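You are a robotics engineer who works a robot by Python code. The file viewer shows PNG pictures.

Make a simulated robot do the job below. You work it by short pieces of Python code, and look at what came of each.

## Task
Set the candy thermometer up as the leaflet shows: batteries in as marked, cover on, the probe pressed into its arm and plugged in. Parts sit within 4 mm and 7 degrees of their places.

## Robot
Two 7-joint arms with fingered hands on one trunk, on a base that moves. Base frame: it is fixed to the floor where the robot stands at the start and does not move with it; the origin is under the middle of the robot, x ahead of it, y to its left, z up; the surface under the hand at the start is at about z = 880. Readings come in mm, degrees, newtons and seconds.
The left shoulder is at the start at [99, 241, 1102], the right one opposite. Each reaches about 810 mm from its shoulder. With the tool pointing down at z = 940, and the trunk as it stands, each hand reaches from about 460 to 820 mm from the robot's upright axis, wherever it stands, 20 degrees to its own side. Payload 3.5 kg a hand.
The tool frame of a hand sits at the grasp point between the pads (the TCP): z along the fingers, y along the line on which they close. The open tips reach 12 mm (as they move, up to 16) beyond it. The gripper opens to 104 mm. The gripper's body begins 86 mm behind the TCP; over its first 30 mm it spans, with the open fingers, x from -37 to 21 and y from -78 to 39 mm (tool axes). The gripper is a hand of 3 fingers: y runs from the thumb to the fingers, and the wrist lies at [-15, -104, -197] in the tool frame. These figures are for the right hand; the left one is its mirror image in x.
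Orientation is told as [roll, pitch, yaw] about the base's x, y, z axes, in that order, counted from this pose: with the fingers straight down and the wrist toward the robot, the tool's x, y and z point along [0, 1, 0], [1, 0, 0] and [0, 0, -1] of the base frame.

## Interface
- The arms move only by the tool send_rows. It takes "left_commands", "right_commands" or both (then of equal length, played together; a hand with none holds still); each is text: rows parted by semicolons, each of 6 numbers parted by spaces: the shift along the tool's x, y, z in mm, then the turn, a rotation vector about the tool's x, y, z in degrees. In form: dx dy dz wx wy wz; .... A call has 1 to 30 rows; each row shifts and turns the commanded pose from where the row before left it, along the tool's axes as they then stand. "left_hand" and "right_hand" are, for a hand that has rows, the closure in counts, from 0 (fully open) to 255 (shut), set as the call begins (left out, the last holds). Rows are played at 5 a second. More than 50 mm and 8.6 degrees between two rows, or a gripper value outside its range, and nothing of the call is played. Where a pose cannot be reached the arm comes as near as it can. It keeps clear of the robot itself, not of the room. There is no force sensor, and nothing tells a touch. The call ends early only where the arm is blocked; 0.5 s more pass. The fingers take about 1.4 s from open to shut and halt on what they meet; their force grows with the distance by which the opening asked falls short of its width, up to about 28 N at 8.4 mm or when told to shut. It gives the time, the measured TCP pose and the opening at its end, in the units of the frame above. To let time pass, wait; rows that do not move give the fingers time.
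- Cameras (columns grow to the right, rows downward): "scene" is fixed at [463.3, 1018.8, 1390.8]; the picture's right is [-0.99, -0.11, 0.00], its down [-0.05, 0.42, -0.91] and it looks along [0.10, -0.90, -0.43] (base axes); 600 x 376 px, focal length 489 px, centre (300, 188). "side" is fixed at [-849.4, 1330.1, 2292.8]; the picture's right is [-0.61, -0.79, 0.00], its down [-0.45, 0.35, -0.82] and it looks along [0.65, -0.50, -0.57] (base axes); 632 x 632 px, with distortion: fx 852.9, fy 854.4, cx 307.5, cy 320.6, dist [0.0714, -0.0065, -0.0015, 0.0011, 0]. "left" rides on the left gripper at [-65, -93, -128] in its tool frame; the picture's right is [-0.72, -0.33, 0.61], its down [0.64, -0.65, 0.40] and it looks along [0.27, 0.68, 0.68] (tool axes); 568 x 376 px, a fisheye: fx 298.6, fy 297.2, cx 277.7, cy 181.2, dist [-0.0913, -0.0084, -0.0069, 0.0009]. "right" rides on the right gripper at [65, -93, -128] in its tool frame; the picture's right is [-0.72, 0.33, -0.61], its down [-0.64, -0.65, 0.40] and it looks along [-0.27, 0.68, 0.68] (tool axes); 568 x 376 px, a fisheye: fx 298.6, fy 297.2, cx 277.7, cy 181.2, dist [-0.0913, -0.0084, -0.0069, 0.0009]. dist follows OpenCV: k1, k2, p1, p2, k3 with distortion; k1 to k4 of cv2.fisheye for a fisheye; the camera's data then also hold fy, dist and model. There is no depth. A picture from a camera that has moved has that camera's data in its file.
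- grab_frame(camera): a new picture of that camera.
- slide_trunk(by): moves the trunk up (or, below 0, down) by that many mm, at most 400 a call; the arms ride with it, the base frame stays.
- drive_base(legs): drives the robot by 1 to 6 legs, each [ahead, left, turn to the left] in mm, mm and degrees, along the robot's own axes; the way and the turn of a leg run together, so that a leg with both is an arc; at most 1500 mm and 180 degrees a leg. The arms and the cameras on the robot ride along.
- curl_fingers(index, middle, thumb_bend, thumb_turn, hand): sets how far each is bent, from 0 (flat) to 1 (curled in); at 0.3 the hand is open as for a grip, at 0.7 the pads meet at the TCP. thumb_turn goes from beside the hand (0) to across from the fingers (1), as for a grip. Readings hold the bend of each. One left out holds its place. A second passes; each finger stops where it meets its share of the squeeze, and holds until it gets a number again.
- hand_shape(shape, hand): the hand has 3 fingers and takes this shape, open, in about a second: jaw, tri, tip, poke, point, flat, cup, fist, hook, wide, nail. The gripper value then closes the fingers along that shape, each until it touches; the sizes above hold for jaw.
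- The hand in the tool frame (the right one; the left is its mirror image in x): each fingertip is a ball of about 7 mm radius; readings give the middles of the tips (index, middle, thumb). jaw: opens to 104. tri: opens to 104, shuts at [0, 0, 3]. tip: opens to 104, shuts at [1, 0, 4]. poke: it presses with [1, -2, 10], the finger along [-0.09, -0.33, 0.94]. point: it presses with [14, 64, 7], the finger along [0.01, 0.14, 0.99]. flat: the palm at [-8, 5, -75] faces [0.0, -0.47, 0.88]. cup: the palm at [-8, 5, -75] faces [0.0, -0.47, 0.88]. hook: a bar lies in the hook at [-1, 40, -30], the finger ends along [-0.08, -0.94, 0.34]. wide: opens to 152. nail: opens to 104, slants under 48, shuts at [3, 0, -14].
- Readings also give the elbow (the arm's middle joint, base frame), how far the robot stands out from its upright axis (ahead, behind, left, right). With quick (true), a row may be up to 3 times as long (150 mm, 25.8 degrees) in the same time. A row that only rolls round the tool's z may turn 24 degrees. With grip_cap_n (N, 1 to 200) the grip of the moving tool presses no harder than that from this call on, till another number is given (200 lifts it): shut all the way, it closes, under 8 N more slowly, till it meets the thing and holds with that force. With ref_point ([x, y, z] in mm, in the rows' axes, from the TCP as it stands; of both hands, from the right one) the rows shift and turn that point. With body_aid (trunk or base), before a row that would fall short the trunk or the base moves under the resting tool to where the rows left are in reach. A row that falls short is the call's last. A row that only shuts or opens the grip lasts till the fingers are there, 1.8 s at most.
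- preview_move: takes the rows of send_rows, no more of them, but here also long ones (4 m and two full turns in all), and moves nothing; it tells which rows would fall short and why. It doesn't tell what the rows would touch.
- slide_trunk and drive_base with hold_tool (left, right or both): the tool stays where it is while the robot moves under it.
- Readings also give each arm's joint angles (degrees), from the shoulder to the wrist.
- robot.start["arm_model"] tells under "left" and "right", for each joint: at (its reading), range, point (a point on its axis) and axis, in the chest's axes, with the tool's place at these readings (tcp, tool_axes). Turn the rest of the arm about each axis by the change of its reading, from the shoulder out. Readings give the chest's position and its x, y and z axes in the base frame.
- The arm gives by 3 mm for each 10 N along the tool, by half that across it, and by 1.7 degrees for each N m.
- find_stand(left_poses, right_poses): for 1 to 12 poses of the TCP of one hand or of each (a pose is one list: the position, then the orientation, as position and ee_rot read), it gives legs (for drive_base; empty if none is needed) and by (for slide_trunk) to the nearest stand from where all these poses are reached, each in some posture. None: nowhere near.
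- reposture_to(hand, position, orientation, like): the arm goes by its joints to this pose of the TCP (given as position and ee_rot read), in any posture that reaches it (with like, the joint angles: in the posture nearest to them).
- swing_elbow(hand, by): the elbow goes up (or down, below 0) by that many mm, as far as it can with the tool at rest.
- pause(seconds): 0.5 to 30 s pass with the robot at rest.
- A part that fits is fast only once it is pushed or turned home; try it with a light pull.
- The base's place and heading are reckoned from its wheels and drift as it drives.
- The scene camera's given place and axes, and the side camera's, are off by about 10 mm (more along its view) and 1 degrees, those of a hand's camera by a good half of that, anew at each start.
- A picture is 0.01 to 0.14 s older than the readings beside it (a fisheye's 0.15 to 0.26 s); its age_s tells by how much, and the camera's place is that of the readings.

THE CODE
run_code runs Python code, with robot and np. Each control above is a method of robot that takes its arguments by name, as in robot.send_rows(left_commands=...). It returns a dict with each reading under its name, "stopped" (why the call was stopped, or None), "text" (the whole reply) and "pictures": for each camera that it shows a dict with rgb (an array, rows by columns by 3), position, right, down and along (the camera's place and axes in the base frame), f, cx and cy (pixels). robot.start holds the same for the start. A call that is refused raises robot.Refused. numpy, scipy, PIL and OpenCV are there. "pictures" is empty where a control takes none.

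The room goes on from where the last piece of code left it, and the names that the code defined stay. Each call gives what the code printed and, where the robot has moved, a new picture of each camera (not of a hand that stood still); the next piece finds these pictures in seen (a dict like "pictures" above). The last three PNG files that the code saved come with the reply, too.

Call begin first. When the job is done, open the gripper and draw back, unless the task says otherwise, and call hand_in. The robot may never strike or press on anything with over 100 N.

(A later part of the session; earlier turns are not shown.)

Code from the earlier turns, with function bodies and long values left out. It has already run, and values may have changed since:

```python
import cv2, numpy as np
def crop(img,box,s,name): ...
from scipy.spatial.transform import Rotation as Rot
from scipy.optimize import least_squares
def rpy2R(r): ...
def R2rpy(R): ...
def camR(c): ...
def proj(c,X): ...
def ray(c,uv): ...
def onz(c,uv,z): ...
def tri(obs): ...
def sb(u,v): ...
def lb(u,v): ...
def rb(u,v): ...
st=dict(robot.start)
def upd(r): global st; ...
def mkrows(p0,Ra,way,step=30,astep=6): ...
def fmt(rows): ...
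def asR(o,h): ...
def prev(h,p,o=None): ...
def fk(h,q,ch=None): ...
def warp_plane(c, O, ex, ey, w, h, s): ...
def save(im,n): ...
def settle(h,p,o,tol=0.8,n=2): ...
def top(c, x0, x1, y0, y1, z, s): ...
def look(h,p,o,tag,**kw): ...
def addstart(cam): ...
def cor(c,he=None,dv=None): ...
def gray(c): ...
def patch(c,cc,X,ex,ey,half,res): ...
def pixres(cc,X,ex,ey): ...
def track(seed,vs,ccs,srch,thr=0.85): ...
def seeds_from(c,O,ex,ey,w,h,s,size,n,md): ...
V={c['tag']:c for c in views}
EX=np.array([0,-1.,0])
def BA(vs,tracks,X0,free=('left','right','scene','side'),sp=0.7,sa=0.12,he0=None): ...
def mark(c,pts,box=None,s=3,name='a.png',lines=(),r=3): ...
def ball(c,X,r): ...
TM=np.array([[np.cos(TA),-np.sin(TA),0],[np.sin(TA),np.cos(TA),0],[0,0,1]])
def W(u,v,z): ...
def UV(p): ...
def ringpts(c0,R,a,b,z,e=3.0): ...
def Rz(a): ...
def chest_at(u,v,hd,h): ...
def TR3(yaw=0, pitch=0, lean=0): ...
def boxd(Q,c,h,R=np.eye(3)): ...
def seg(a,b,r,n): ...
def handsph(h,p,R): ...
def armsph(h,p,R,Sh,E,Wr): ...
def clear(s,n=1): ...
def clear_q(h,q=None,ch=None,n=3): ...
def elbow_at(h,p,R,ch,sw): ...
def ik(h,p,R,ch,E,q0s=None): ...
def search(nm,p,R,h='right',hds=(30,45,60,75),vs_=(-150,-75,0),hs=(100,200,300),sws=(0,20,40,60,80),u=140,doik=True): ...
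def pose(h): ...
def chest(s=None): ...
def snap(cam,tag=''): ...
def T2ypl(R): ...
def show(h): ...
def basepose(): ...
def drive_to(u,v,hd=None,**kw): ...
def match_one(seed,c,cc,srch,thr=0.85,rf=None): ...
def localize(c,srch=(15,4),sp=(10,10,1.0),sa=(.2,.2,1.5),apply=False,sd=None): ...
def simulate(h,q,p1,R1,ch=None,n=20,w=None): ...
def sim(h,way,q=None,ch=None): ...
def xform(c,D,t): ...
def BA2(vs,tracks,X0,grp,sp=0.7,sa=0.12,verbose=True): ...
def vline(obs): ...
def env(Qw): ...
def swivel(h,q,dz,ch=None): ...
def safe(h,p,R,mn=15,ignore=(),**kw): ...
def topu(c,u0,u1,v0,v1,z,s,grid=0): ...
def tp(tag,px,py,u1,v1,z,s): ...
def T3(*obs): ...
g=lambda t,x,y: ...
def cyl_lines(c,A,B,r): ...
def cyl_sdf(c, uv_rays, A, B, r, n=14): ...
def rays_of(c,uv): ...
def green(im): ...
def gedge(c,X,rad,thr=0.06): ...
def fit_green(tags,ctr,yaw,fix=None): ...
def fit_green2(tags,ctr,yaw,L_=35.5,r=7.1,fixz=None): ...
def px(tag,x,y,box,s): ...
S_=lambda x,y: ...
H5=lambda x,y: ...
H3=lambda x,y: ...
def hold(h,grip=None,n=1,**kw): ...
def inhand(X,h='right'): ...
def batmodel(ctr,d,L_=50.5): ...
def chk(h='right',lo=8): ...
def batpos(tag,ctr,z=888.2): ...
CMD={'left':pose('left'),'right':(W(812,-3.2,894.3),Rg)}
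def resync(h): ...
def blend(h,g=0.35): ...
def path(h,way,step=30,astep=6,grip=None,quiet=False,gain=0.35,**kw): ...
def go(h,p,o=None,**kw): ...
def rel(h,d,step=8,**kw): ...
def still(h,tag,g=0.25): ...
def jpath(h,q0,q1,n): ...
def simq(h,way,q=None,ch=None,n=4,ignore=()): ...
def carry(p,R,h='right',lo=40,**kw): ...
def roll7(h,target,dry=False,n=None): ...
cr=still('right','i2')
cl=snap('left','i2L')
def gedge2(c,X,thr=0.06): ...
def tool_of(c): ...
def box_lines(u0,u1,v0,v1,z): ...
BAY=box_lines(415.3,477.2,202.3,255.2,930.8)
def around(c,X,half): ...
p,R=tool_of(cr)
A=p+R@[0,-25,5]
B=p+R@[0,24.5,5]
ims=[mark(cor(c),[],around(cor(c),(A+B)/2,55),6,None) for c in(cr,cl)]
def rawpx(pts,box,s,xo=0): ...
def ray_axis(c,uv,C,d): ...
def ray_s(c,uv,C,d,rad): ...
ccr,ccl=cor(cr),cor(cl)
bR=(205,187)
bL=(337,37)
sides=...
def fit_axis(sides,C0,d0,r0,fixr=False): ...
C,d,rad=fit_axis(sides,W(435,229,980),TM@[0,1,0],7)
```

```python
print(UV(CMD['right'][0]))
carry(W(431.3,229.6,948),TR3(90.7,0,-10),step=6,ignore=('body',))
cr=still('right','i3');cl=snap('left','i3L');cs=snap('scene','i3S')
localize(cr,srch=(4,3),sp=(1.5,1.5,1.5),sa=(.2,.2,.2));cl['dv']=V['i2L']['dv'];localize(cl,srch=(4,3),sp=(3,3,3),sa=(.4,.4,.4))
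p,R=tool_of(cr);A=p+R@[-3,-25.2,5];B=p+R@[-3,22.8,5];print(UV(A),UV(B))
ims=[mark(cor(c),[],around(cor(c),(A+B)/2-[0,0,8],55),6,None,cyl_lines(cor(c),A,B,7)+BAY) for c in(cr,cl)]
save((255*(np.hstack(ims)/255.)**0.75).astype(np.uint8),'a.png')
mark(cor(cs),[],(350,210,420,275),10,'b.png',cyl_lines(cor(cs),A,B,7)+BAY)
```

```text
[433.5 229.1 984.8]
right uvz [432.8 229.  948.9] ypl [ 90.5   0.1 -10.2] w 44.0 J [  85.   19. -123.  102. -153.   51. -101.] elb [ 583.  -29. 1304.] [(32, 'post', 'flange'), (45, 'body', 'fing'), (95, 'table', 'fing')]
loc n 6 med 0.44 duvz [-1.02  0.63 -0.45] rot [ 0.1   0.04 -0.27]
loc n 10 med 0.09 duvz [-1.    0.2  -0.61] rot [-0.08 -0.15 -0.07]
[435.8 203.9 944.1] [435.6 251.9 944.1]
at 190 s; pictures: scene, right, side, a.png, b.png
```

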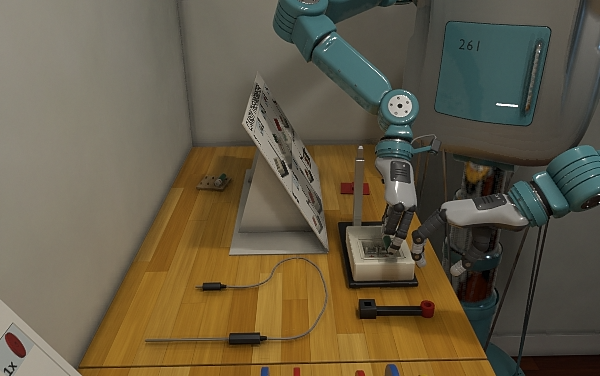

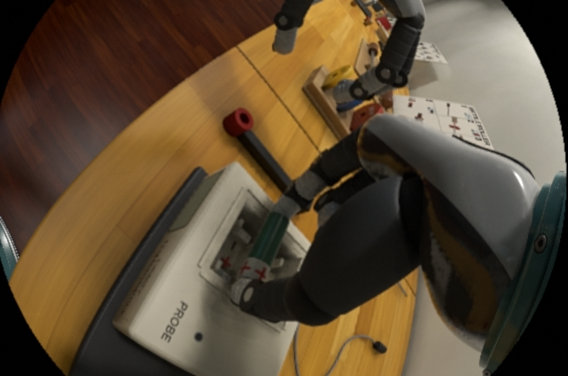

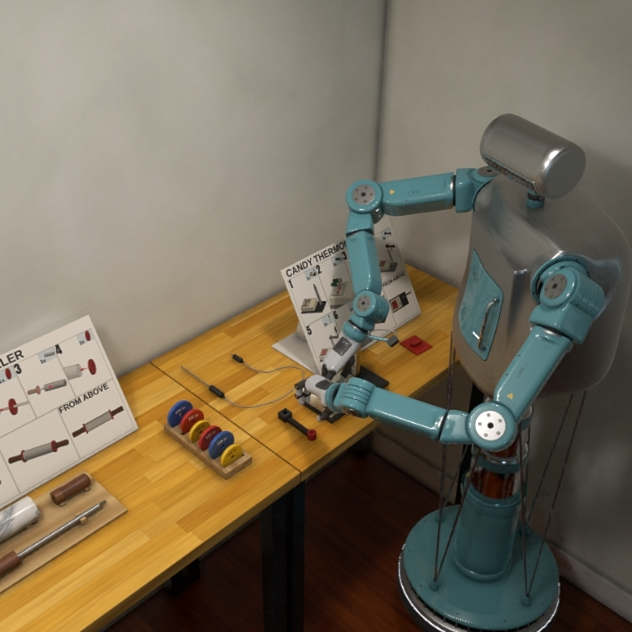

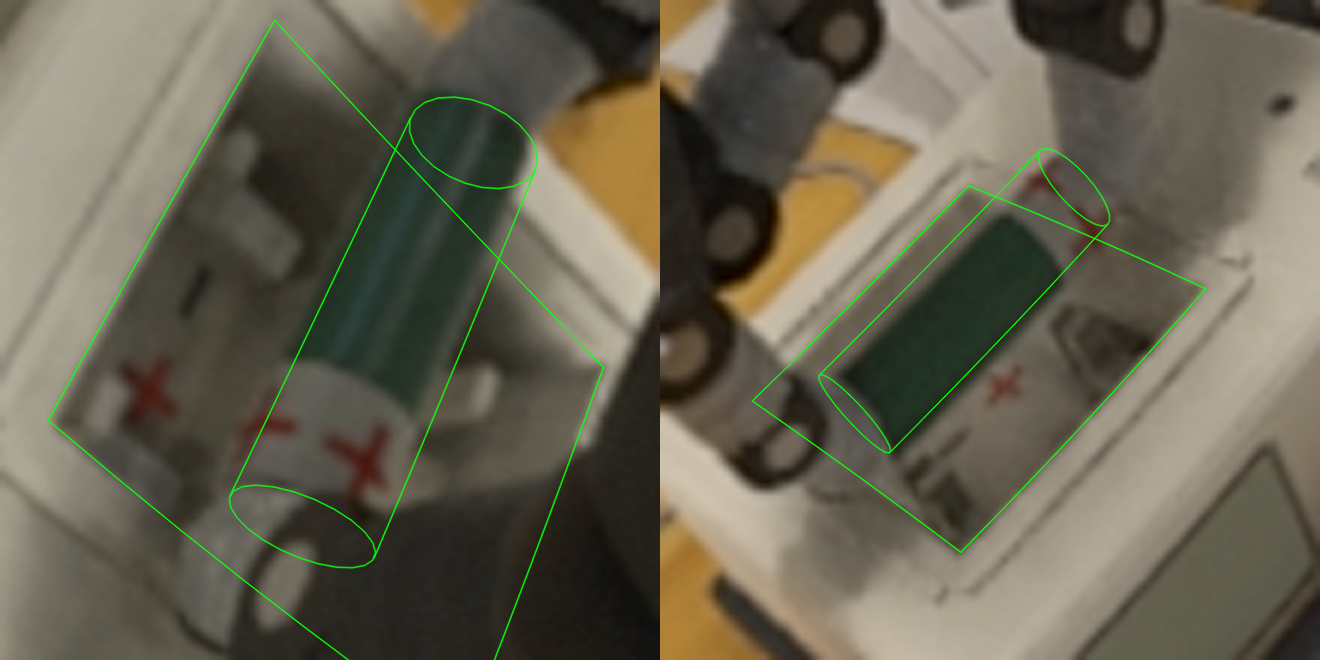

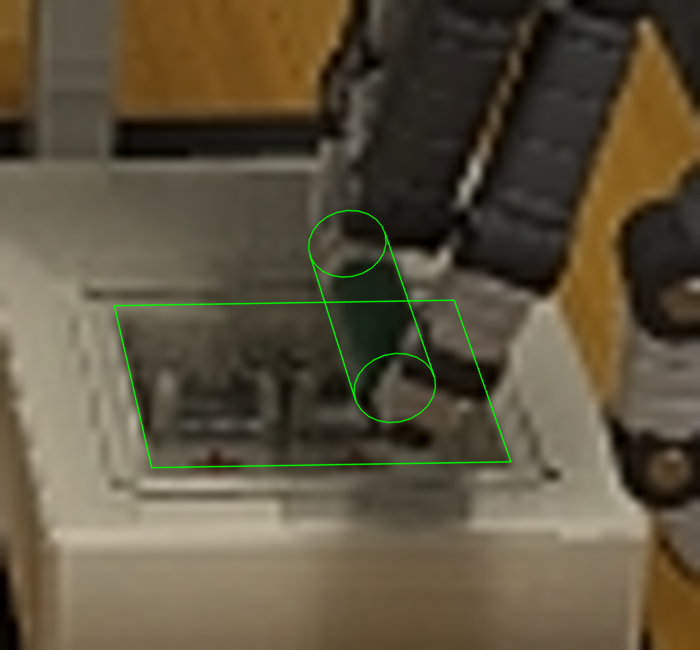

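```python
rel('right',[-1.6,1.0,-6.3],step=3,gain=0)
cr=still('right','i4',0);cl=snap('left','i4L')
hold('right',112);upd(robot.pause(seconds=0.7))
cr2=snap('right','i5');cl2=snap('left','i5L')
rel('right',[0,0,40],step=10)
cr3=still('right','i6');cl3=snap('left','i6L')
X=W(440,229,925)
ims=[mark(cor(c),[],around(cor(c),X,55),4,None) for c in(cr,cr2,cr3,cl,cl2,cl3)]
save((255*(np.vstack([np.hstack(ims[:3]),np.hstack(ims[3:])])/255.)**0.75).astype(np.uint8),'a.png')
```

```text
right uvz [432.2 229.3 943.4] ypl [ 90.4   0.1 -10.3] w 44.0 J [  84.   19. -123.  101. -153.   51. -101.] elb [ 586.  -30. 1296.] [(30, 'post', 'flange'), (39, 'body', 'fing'), (89, 'table', 'fing')]
right w 55.3 [[0.9, 33.4, 3.6], [-9.3, -3.7, -48.2], [-0.3, -37.2, 3.0]]
right uvz [431.  230.5 981.9] ypl [ 90.5   0.1 -10.2] w 60.8 J [  90.   20. -122.  106. -148.   53. -103.] elb [ 593.  -35. 1325.] [(48, 'post', 'flange'), (78, 'body', 'fing'), (128, 'table', 'fing')]
at 196 s; pictures: scene, right, side, a.png
```

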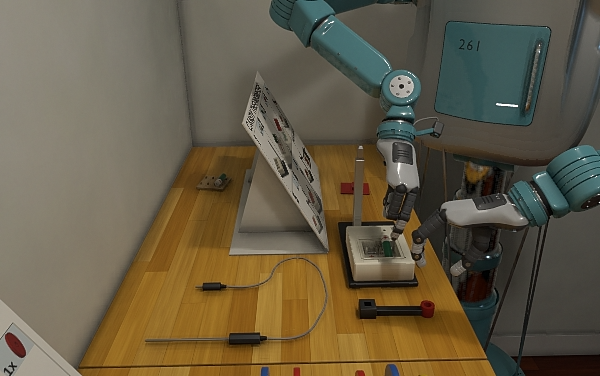

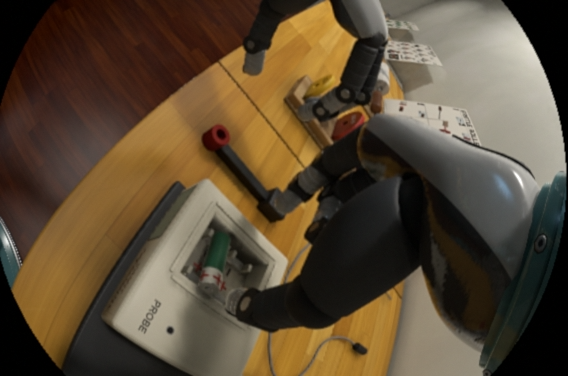

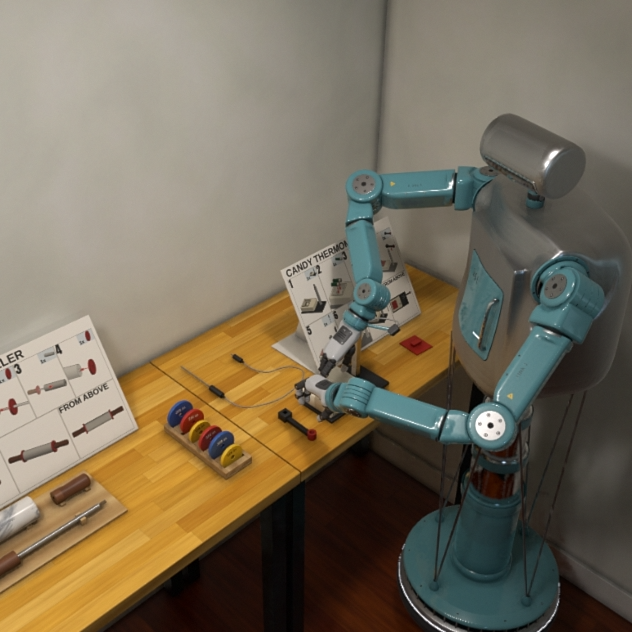

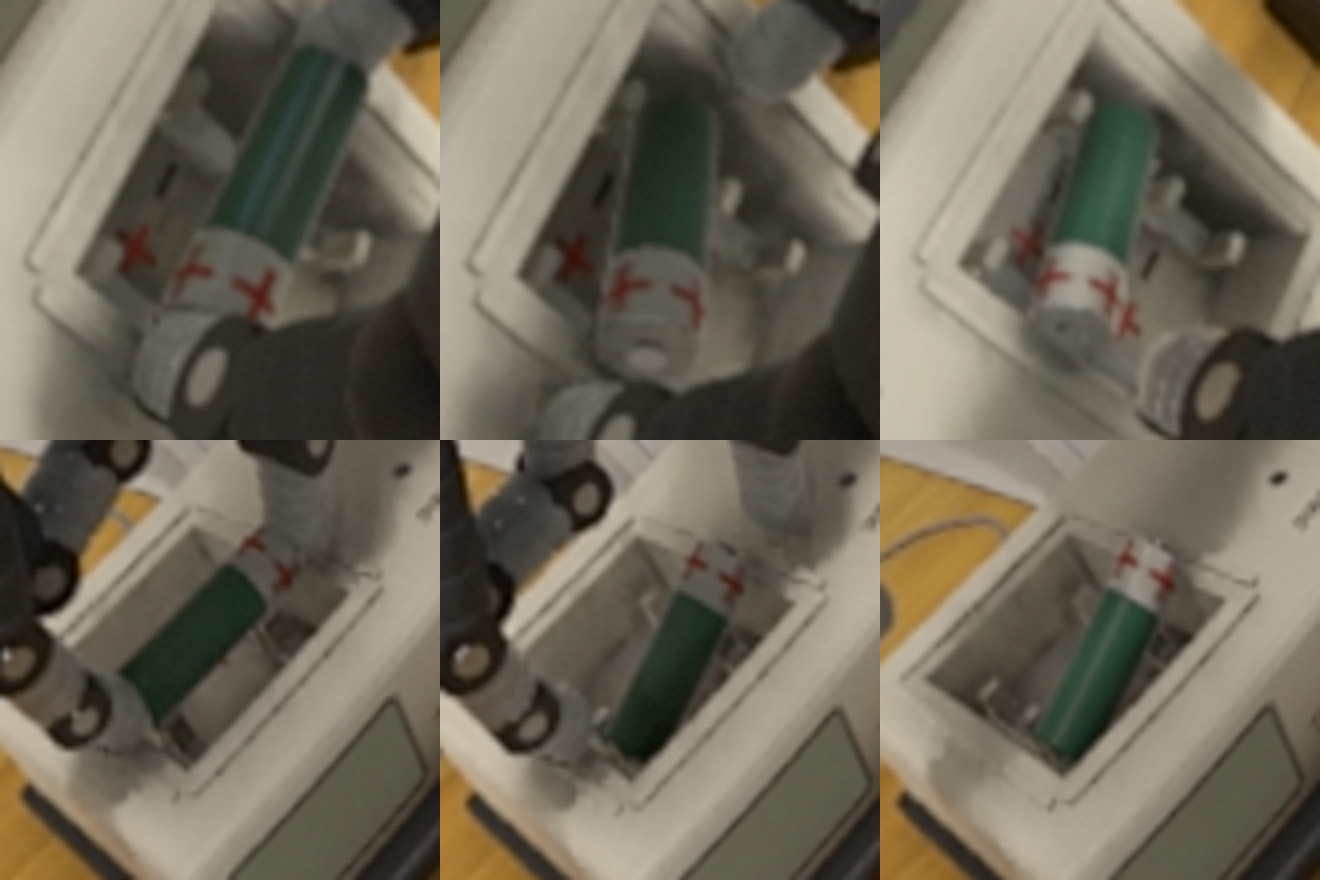

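```python
localize(cr3,srch=(4,3),sp=(1.5,1.5,1.5),sa=(.2,.2,.2));cl3['dv']=V['i3L']['dv']
def fit_green5(cs_,ctr,d0,L_=34.5,r=6.9):
    data=[(c,rays_of(c,gedge2(c,W(*ctr),0.03 if c['cam']=='scene' else 0.05))) for c in cs_]
    def geo(x):
        d=TM@np.array([x[3],1,x[4]]);d/=np.linalg.norm(d);C=W(*x[:3]);return C-d*L_/2,C+d*L_/2,r
    s=least_squares(lambda x:np.concatenate([cyl_sdf(c,R_,*geo(x)) for c,R_ in data]),np.r_[ctr,d0],loss='soft_l1',f_scale=0.4)
    print(np.array2string(s.x,precision=2),'med',np.median(np.abs(s.fun)).round(2));return geo(s.x)
cs=snap('scene','i6S')
A,B,r=fit_green5([cor(cr3),cor(cl3),cor(cs)],[434,232,926],[0,-0.35])
d=(B-A)/np.linalg.norm(B-A);Pp=A-d*13.5;print('plus end',UV(Pp),'minus end',UV(B))
ims=[mark(cor(c),[],around(cor(c),X,55),6,None,cyl_lines(cor(c),Pp,B,7)+BAY) for c in(cr3,cl3)]
save((255*(np.hstack(ims)/255.)**0.75).astype(np.uint8),'a.png')
```

```text
loc n 4 med 0.22 duvz [-3.83 -0.25  4.12] rot [ 0.04  0.03 -0.  ]
[433.77 233.82 928.12  -0.05  -0.31] med 0.3
plus end [435.4 204.5 937.3] minus end [432.9 250.3 923. ]
at 196 s; pictures: a.png
```

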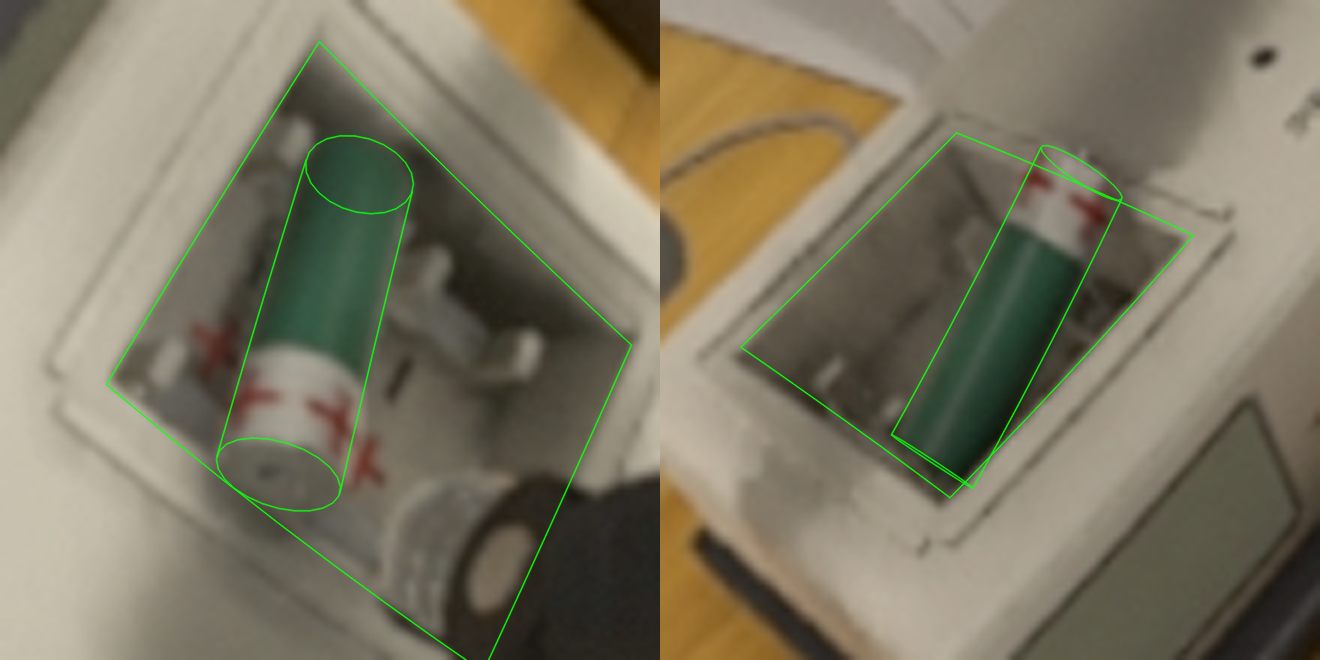

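```python
Rn=TR3(90,0,-10);th=np.array(st['right_fingertips'][2]);print(th)
OFF=W(1.2,-0.3,0)   # reading minus world, from the localizations
def thumb_to(u,v,z,**kw): return go('right',W(u,v,z)+OFF-Rn@th,Rn,**kw)
thumb_to(435,190,960,step=10);thumb_to(435,190,940.7,step=5)
ims=[]
for v in(196,198,199.5):
    thumb_to(435,v,940.7,step=2,gain=0);c=snap('left','n%g'%v);c['dv']=V['i3L']['dv'];print(st['right_fingertips'][2])
    ims.append(mark(cor(c),[],around(cor(c),X,55),4,None,BAY))
save((255*(np.hstack(ims)/255.)**0.75).astype(np.uint8),'a.png')
```

```text
[ -0.3 -37.2   3. ]
right uvz [436.1 226.2 963.7] ypl [90.   0.1 -9.9] w 60.8 J [  87.   21. -122.  104. -151.   52. -102.] elb [ 589.  -36. 1313.] [(36, 'post', 'flange'), (58, 'body', 'fing'), (108, 'table', 'fing')]
right uvz [435.4 226.1 941.2] ypl [90.   0.1 -9.9] w 60.8 J [  84.   20. -123.  101. -154.   51. -101.] elb [ 587.  -37. 1295.] [(26, 'post', 'flange'), (38, 'body', 'fing'), (88, 'table', 'fing')]
right uvz [435.3 234.7 944.4] ypl [90.   0.1 -9.9] w 60.1 J [  84.   19. -122.  100. -152.   50. -102.] elb [ 580.  -32. 1298.] [(33, 'post', 'flange'), (40, 'body', 'fing'), (90, 'table', 'fing')]
[-0.3, -37.2, 3.0]
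right uvz [435.4 235.5 943.6] ypl [90.   0.1 -9.9] w 60.1 J [  84.   19. -122.   99. -152.   50. -102.] elb [ 585.  -31. 1300.] [(34, 'post', 'flange'), (40, 'body', 'fing'), (90, 'table', 'fing')]
[-0.3, -37.2, 3.0]
right uvz [435.7 236.9 944.8] ypl [90.   0.1 -9.9] w 60.1 J [  84.   19. -122.   99. -152.   50. -102.] elb [ 582.  -30. 1300.] [(34, 'post', 'flange'), (39, 'body', 'fing'), (89, 'table', 'fing')]
[-0.3, -37.2, 3.0]
at 200 s; pictures: scene, right, side, a.png
```

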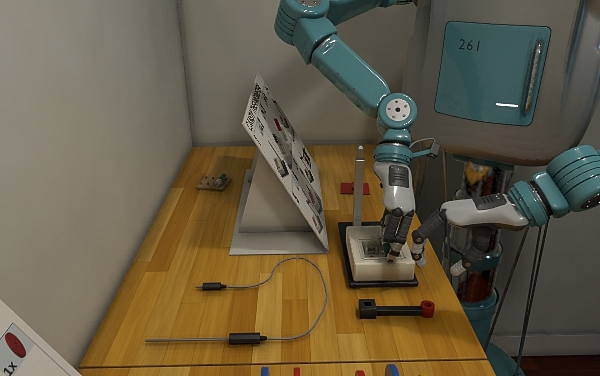

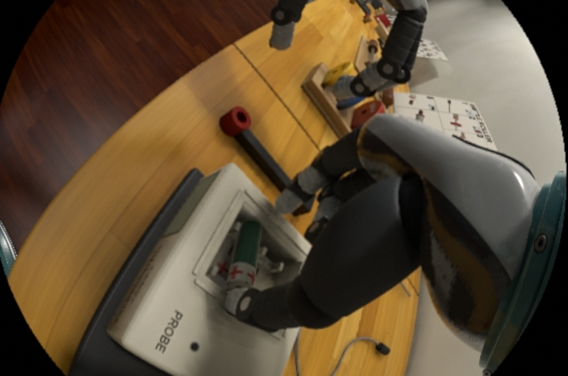

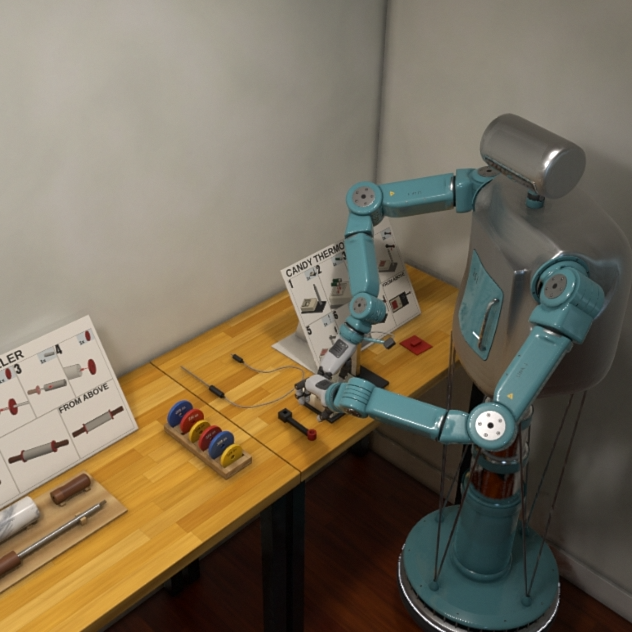

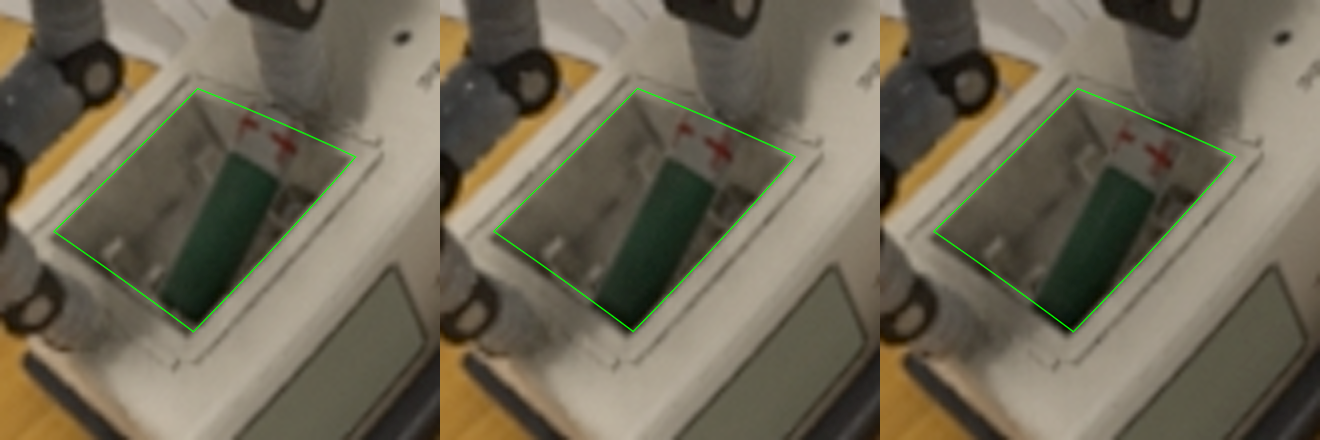

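```python
thumb_to(435,195,942,step=3,gain=0);thumb_to(435,195,975,step=10)
cr=still('right','i7');cl=snap('left','i7L');cl['dv']=V['i3L']['dv'];cs=snap('scene','i7S');cr['dv']=np.r_[-OFF,0,0,0]
A,B,r=fit_green5([cor(cr),cor(cl),cor(cs)],[434,234,924],[0,-0.2])
d=(B-A)/np.linalg.norm(B-A);Pp=A-d*13.5;print('plus end',UV(Pp),'minus end',UV(B))
ims=[mark(cor(c),[],around(cor(c),X,55),6,None,BAY) for c in(cr,cl)]
save((255*(np.hstack(ims)/255.)**0.75).astype(np.uint8),'a.png')
```

```text
right uvz [435.  232.4 945. ] ypl [90.   0.  -9.9] w 60.1 J [  84.   19. -122.  100. -152.   50. -102.] elb [ 583.  -30. 1298.] [(32, 'post', 'flange'), (41, 'body', 'fing'), (91, 'table', 'fing')]
right uvz [435.  231.6 978.2] ypl [90.   0.1 -9.9] w 60.1 J [  89.   21. -121.  105. -148.   52. -103.] elb [ 590.  -34. 1322.] [(47, 'post', 'flange'), (75, 'body', 'fing'), (125, 'table', 'fing')]
[432.77 236.63 927.09   0.08  -0.47] med 0.52
plus end [430.6 208.9 940.2] minus end [434.  252.2 919.7]
at 203 s; pictures: scene, right, side, a.png
```

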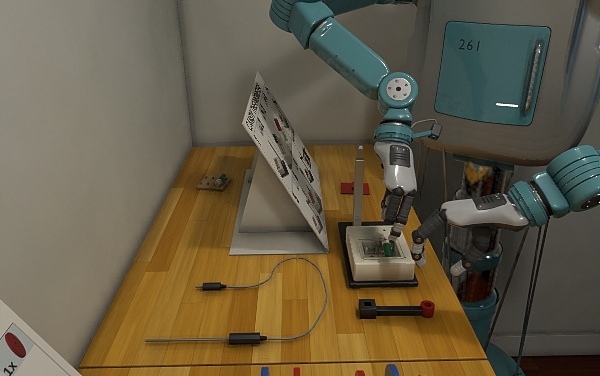

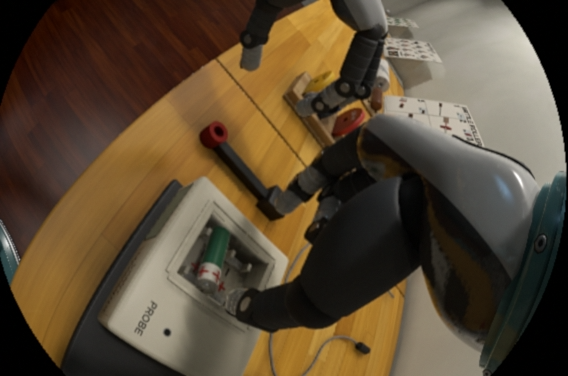

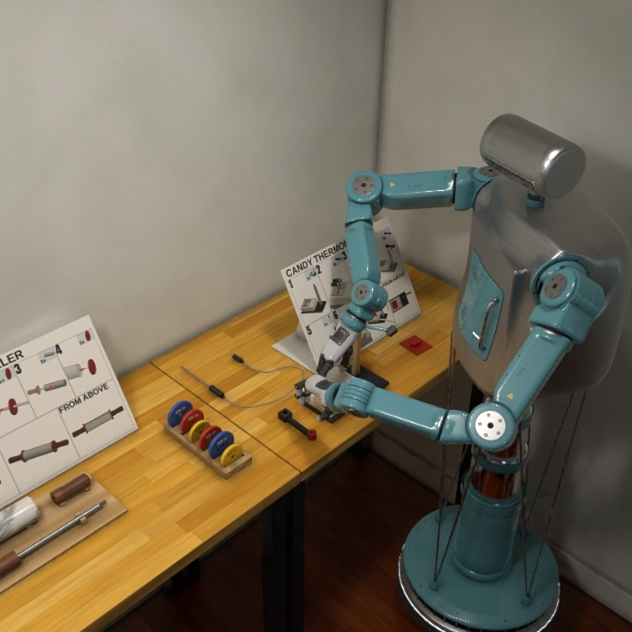

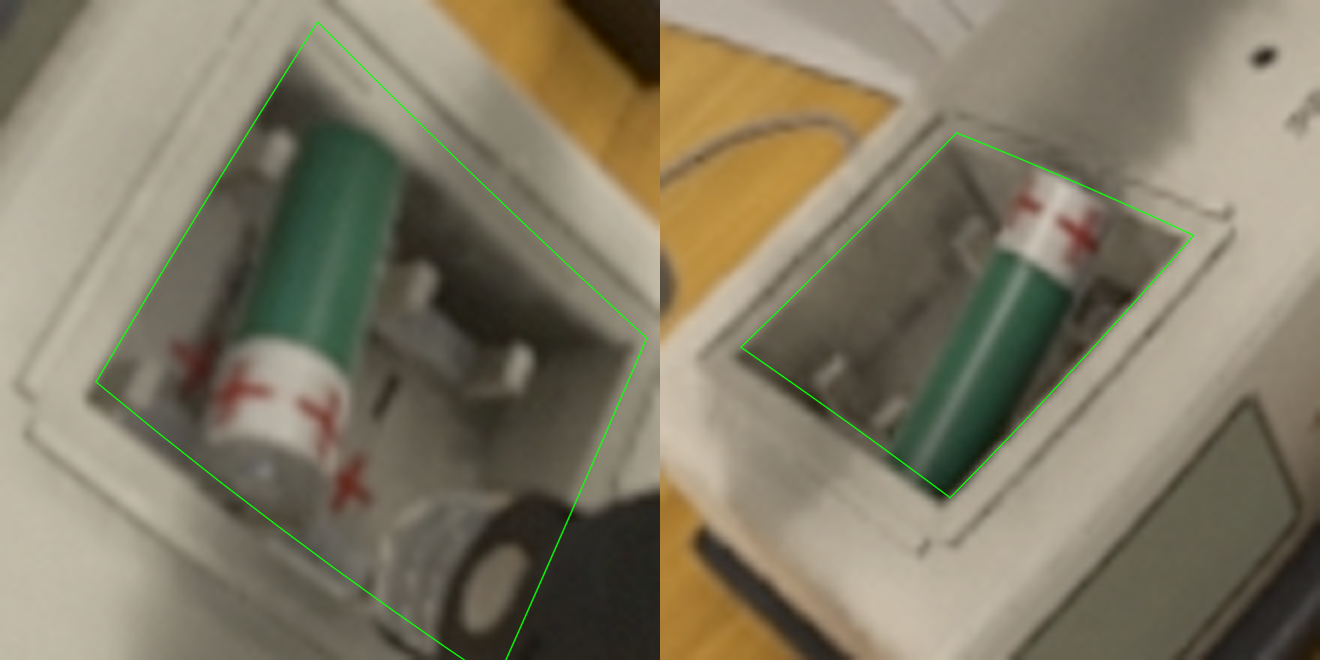

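```python
safe('left',W(310,380,1000),TR3(-15,-20),step=20)
safe('right',W(470,290,965),TR3(90,0,-5),step=15)
cr=still('right','i8')
safe('right',W(440,275,965),TR3(60,0,-10),step=15) if False else None
localize(cr,srch=(4,3),sp=(1,1,1),sa=(.15,.15,.15))
cc=cor(cr);print(UV(cc['position']))
im=warp_plane(cc,W(434,270,955),TM@EX,[0,0,-1],85,55,14)
save((255*(im/255.)**0.75).astype(np.uint8),'a.png')
```

```text
left uvz [ 308.3  379.  1001.4] ypl [-14.8 -20.3  -0.1] w 43.3 J [ 38.  36. -41.  81.  96. -55. -60.] elb [ -79.  277. 1160.] [(147, 'table', 'fing'), (160, 'body', 'fing'), (276, 'wedge', 'fing')]
right uvz [470.7 291.1 965.9] ypl [89.9 -0.3 -5.1] w 60.1 J [  88.   17. -122.   85. -136.   36. -114.] elb [ 577.  -20. 1316.] [(62, 'body', 'fing'), (74, 'post', 'wrist'), (112, 'table', 'fing')]
loc n 4 med 0.09 duvz [-0.97  0.67  0.13] rot [-0.    0.03 -0.24]
[ 396.   202.1 1086.6]
at 206 s; pictures: scene, right, left, side, a.png
```

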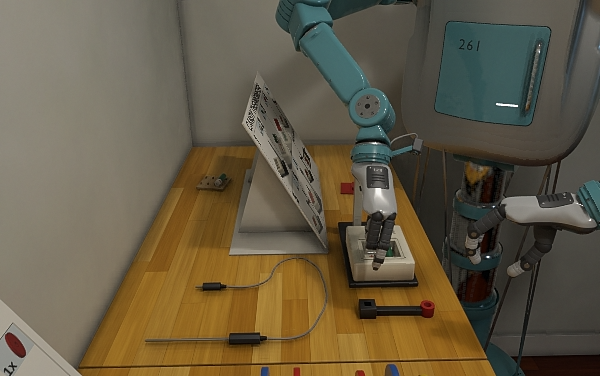

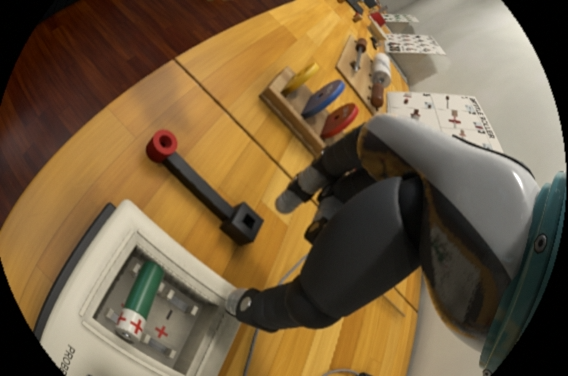

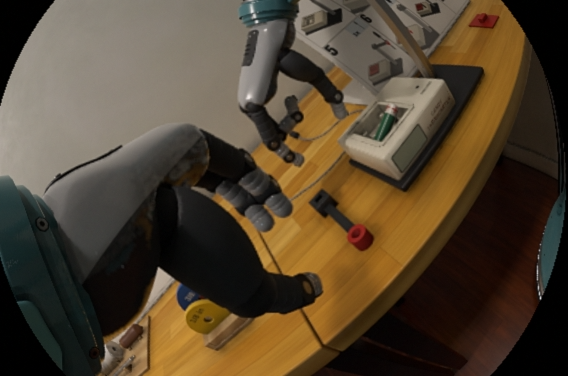

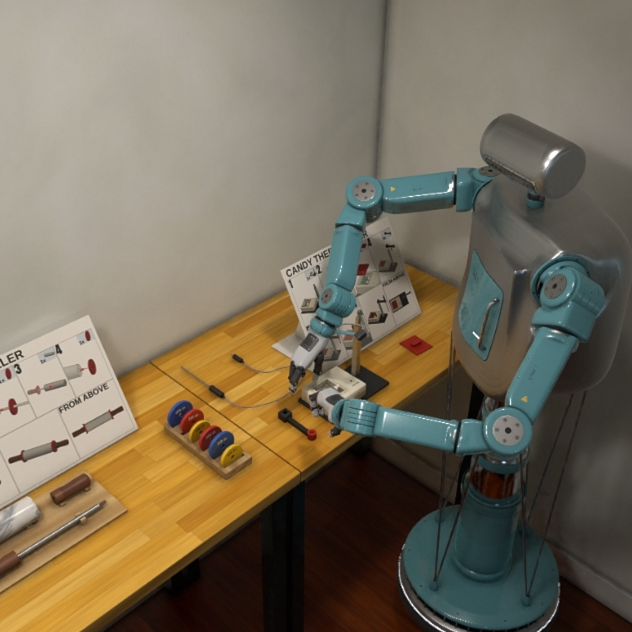

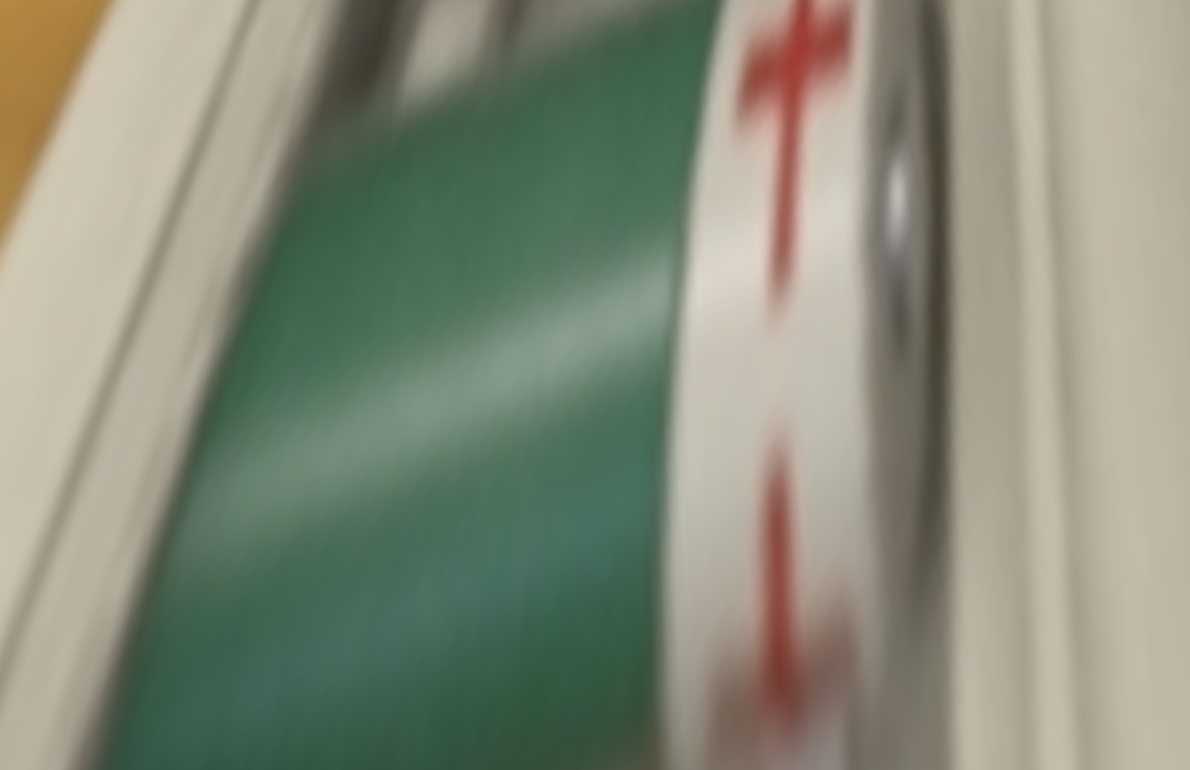

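```python
im=topu(cc,405,485,190,268,930.8,11,10);save((255*(im/255.)**0.85).astype(np.uint8),'a.png')
```

```text
at 206 s; pictures: a.png
```

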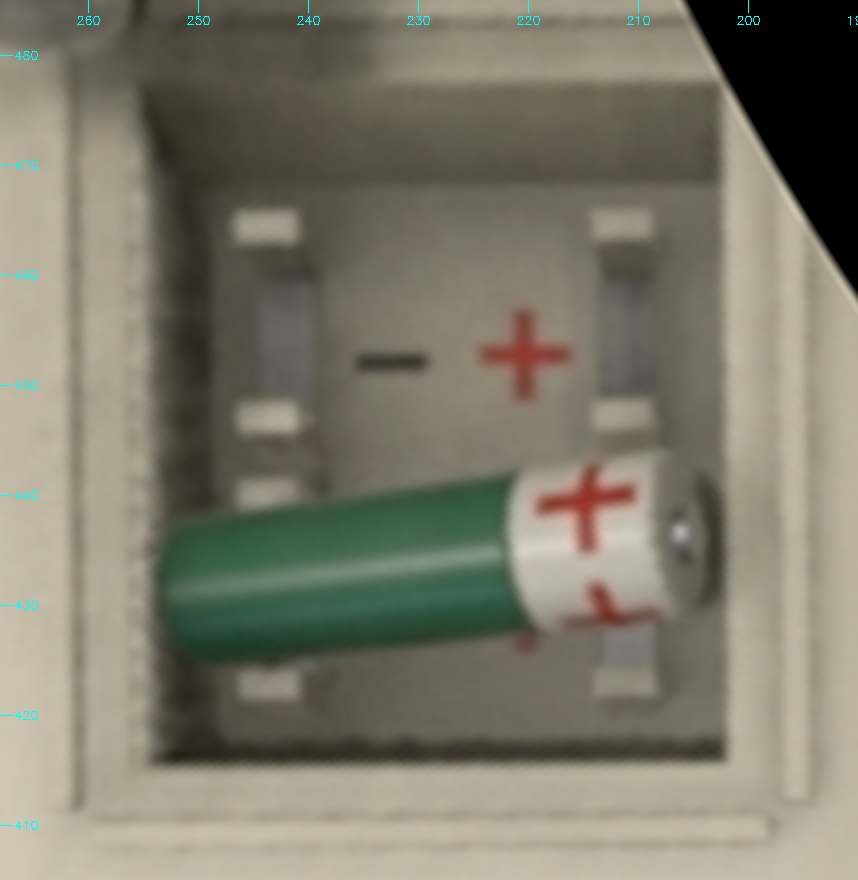

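```python
safe('right',W(445,235,1010),TR3(40,-5,0),step=20)
upd(robot.hand_shape(shape='poke',hand='right'));print(st['right_fingertips'],st['right_bend'])
safe('left',W(370,350,985),TR3(-5,-20),step=20)
Rp=TR3(30,-5,0);tipI=np.array(st['right_fingertips'][0])
def poke_to(u,v,z,**kw): return go('right',W(u,v,z)+OFF-Rp@tipI,Rp,**kw)
poke_to(434.5,213,958,step=12)
cr=still('right','p1');cl=snap('left','p1L');localize(cl,srch=(5,3),sp=(3,3,3),sa=(.4,.4,.4))
p,R=pose('right');t=p-OFF+R@tipI;print(UV(t))
ims=[mark(cor(c),[],around(cor(c),W(436,220,940),55),6,None,BAY+[ball(cor(c),t,7)]) for c in(cr,cl)]
save((255*(np.hstack(ims)/255.)**0.75).astype(np.uint8),'a.png')
```

```text
right uvz [ 445.   234.5 1010.5] ypl [40.1 -5.1  0.1] w 60.1 J [  83.   15. -110.  104. -144.   87.  -64.] elb [ 566.  -15. 1298.] [(76, 'post', 'flange'), (104, 'body', 'fing'), (112, 'wedge', 'elbow')]
[[2.5, 3.9, 4.0], [-8.9, -3.2, -46.8], [11.7, 0.1, -37.2]] [0.69, 0.92, 1.0, 0.93]
left uvz [371.7 350.4 986.5] ypl [ -5.1 -20.    0. ] w 43.3 J [ 38.  30. -46.  85.  76. -43. -38.] elb [ -48.  268. 1142.] [(119, 'body', 'fing'), (119, 'table', 'fing'), (238, 'post', 'fing')]
right uvz [434.3 211.  962.6] ypl [29.9 -4.7  0. ] w 0.0 J [  76.   12. -112.  100. -146.   93.  -53.] elb [ 549.  -10. 1262.] [(55, 'body', 'fing'), (61, 'post', 'flange'), (105, 'table', 'fing')]
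loc n 9 med 0.07 duvz [-1.2  -1.41 -0.88] rot [-0.11 -0.19  0.01]
[432.4 213.7 959.1]
at 213 s; pictures: scene, right, left, side, a.png
```

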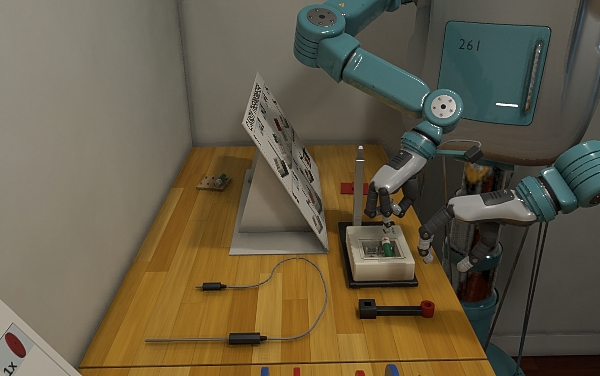

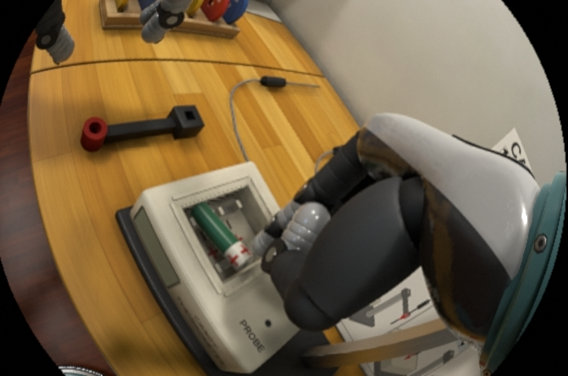

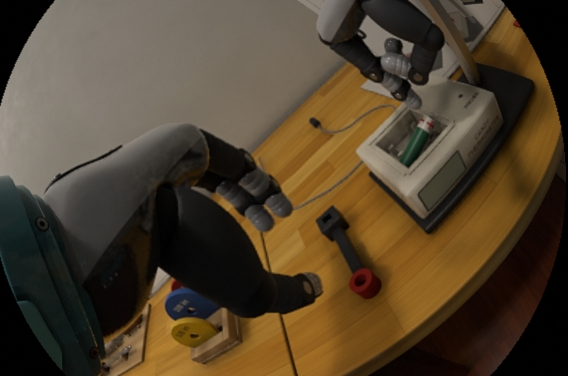

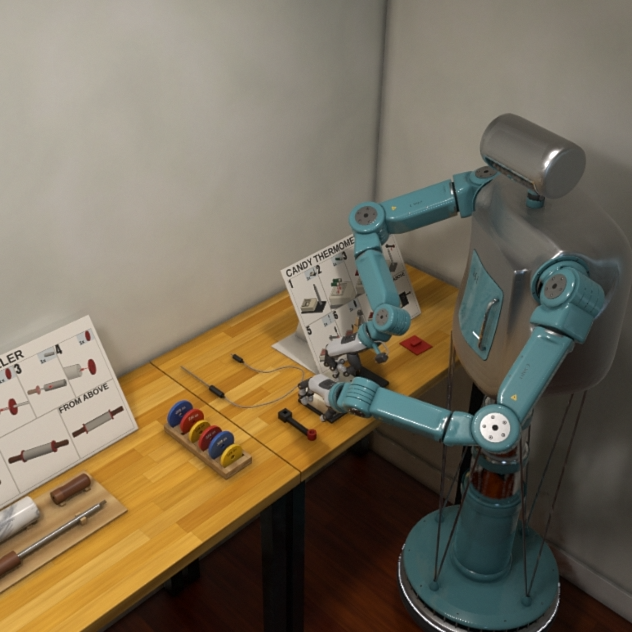

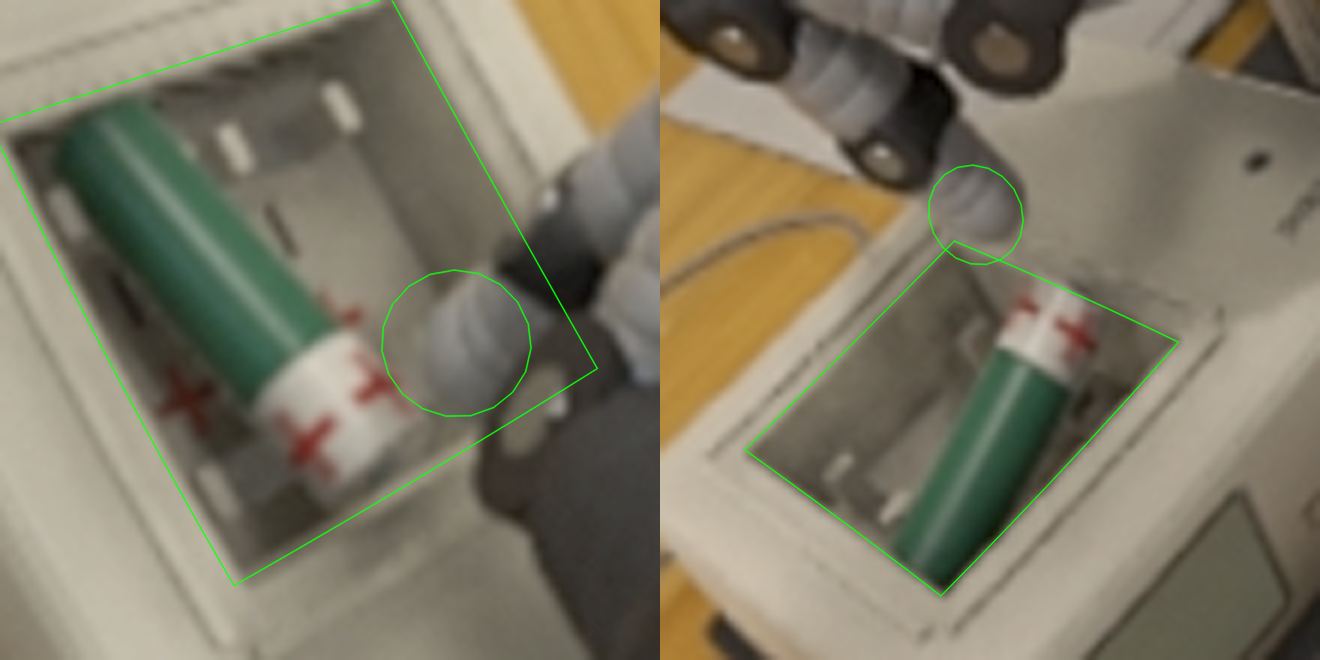

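```python
ims=[];dvL=cl['dv']
for z in(948,945,942):
    poke_to(434,213.5,z,step=3,gain=0);c=snap('left','p%g'%z);c['dv']=dvL;print(st['right_fingertips'][0],UV(pose('right')[0]-CMD['right'][0]))
    ims.append(mark(cor(c),[],around(cor(c),W(436,225,935),45),5,None,BAY))
save((255*(np.hstack(ims)/255.)**0.75).astype(np.uint8),'a.png')
```

```text
right uvz [436.8 211.4 950.7] ypl [29.9 -4.7  0. ] w 0.0 J [  75.   12. -113.   99. -147.   92.  -53.] elb [ 547.  -11. 1253.] [(44, 'body', 'fing'), (58, 'post', 'flange'), (94, 'table', 'fing')]
[2.4, 0.3, 3.5] [ 0.9  0.6 -0.8]
right uvz [434.9 210.6 948.8] ypl [29.9 -4.7  0. ] w 0.0 J [  75.   11. -113.   98. -147.   92.  -53.] elb [ 546.  -13. 1255.] [(42, 'body', 'fing'), (58, 'post', 'flange'), (92, 'table', 'fing')]
[1.0, -0.9, 3.0] [-1.  -0.2  0.3]
right uvz [437.  210.1 945.6] ypl [30.  -5.   0.2] w 0.0 J [  75.   11. -113.   98. -148.   91.  -53.] elb [ 548.  -10. 1254.] [(39, 'body', 'fing'), (58, 'post', 'flange'), (89, 'table', 'fing')]
[1.7, 0.2, 3.1] [ 1.2 -0.8  0.1]
at 215 s; pictures: scene, right, side, a.png
```

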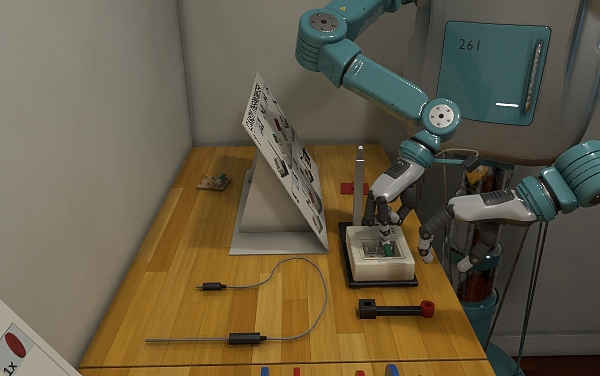

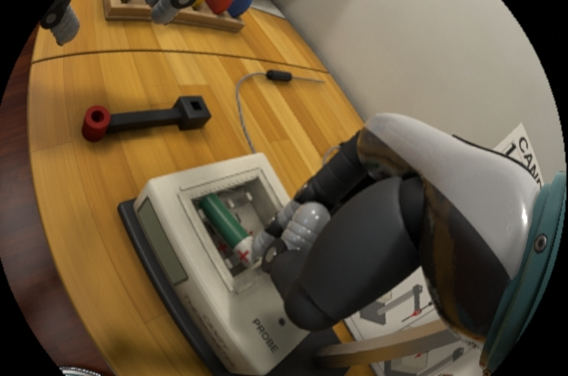

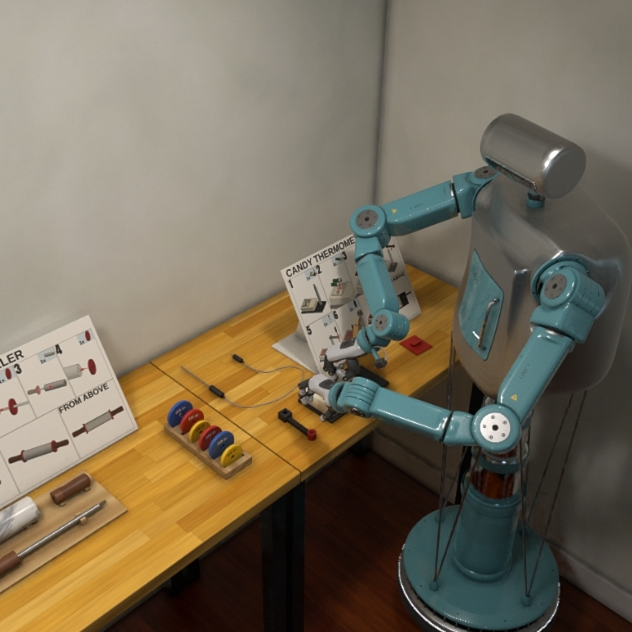

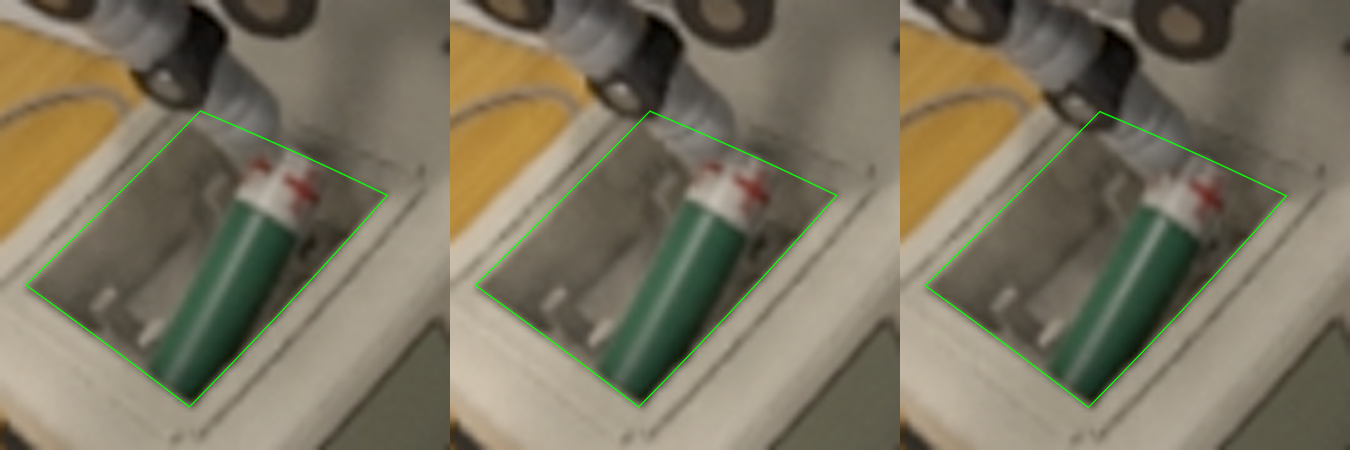

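```python
tipI=np.array([1.7,0,3.3]);ims=[]
for u,z in((432.5,939),(433,936),(433,933)):
    poke_to(u,213,z,step=3,gain=0);c=snap('left','p%g'%z);c['dv']=dvL;print(st['right_fingertips'][0],UV(pose('right')[0]-CMD['right'][0]))
    ims.append(mark(cor(c),[],around(cor(c),W(436,225,935),45),5,None,BAY))
save((255*(np.hstack(ims)/255.)**0.75).astype(np.uint8),'a.png')
```

```text
right uvz [435.4 210.9 944.2] ypl [30.  -5.   0.1] w 0.0 J [  74.   11. -114.   97. -148.   91.  -53.] elb [ 541.  -10. 1249.] [(37, 'body', 'fing'), (59, 'post', 'flange'), (87, 'table', 'fing')]
[1.7, 0.2, 3.1] [ 1.1 -0.2  1.9]
right uvz [435.7 210.2 941.2] ypl [30.  -4.9  0.1] w 0.0 J [  74.   11. -114.   97. -148.   91.  -52.] elb [ 542.  -11. 1249.] [(34, 'body', 'fing'), (59, 'post', 'flange'), (84, 'table', 'fing')]
[2.3, 1.6, 2.7] [ 0.9 -0.9  1.9]
right uvz [434.7 210.8 938.8] ypl [30.  -5.   0.1] w 0.0 J [  74.   11. -114.   97. -148.   91.  -52.] elb [ 544.   -9. 1245.] [(32, 'body', 'fing'), (59, 'post', 'flange'), (82, 'table', 'fing')]
[2.4, 2.0, 3.9] [-0.1 -0.2  2.5]
at 217 s; pictures: scene, right, side, a.png
```

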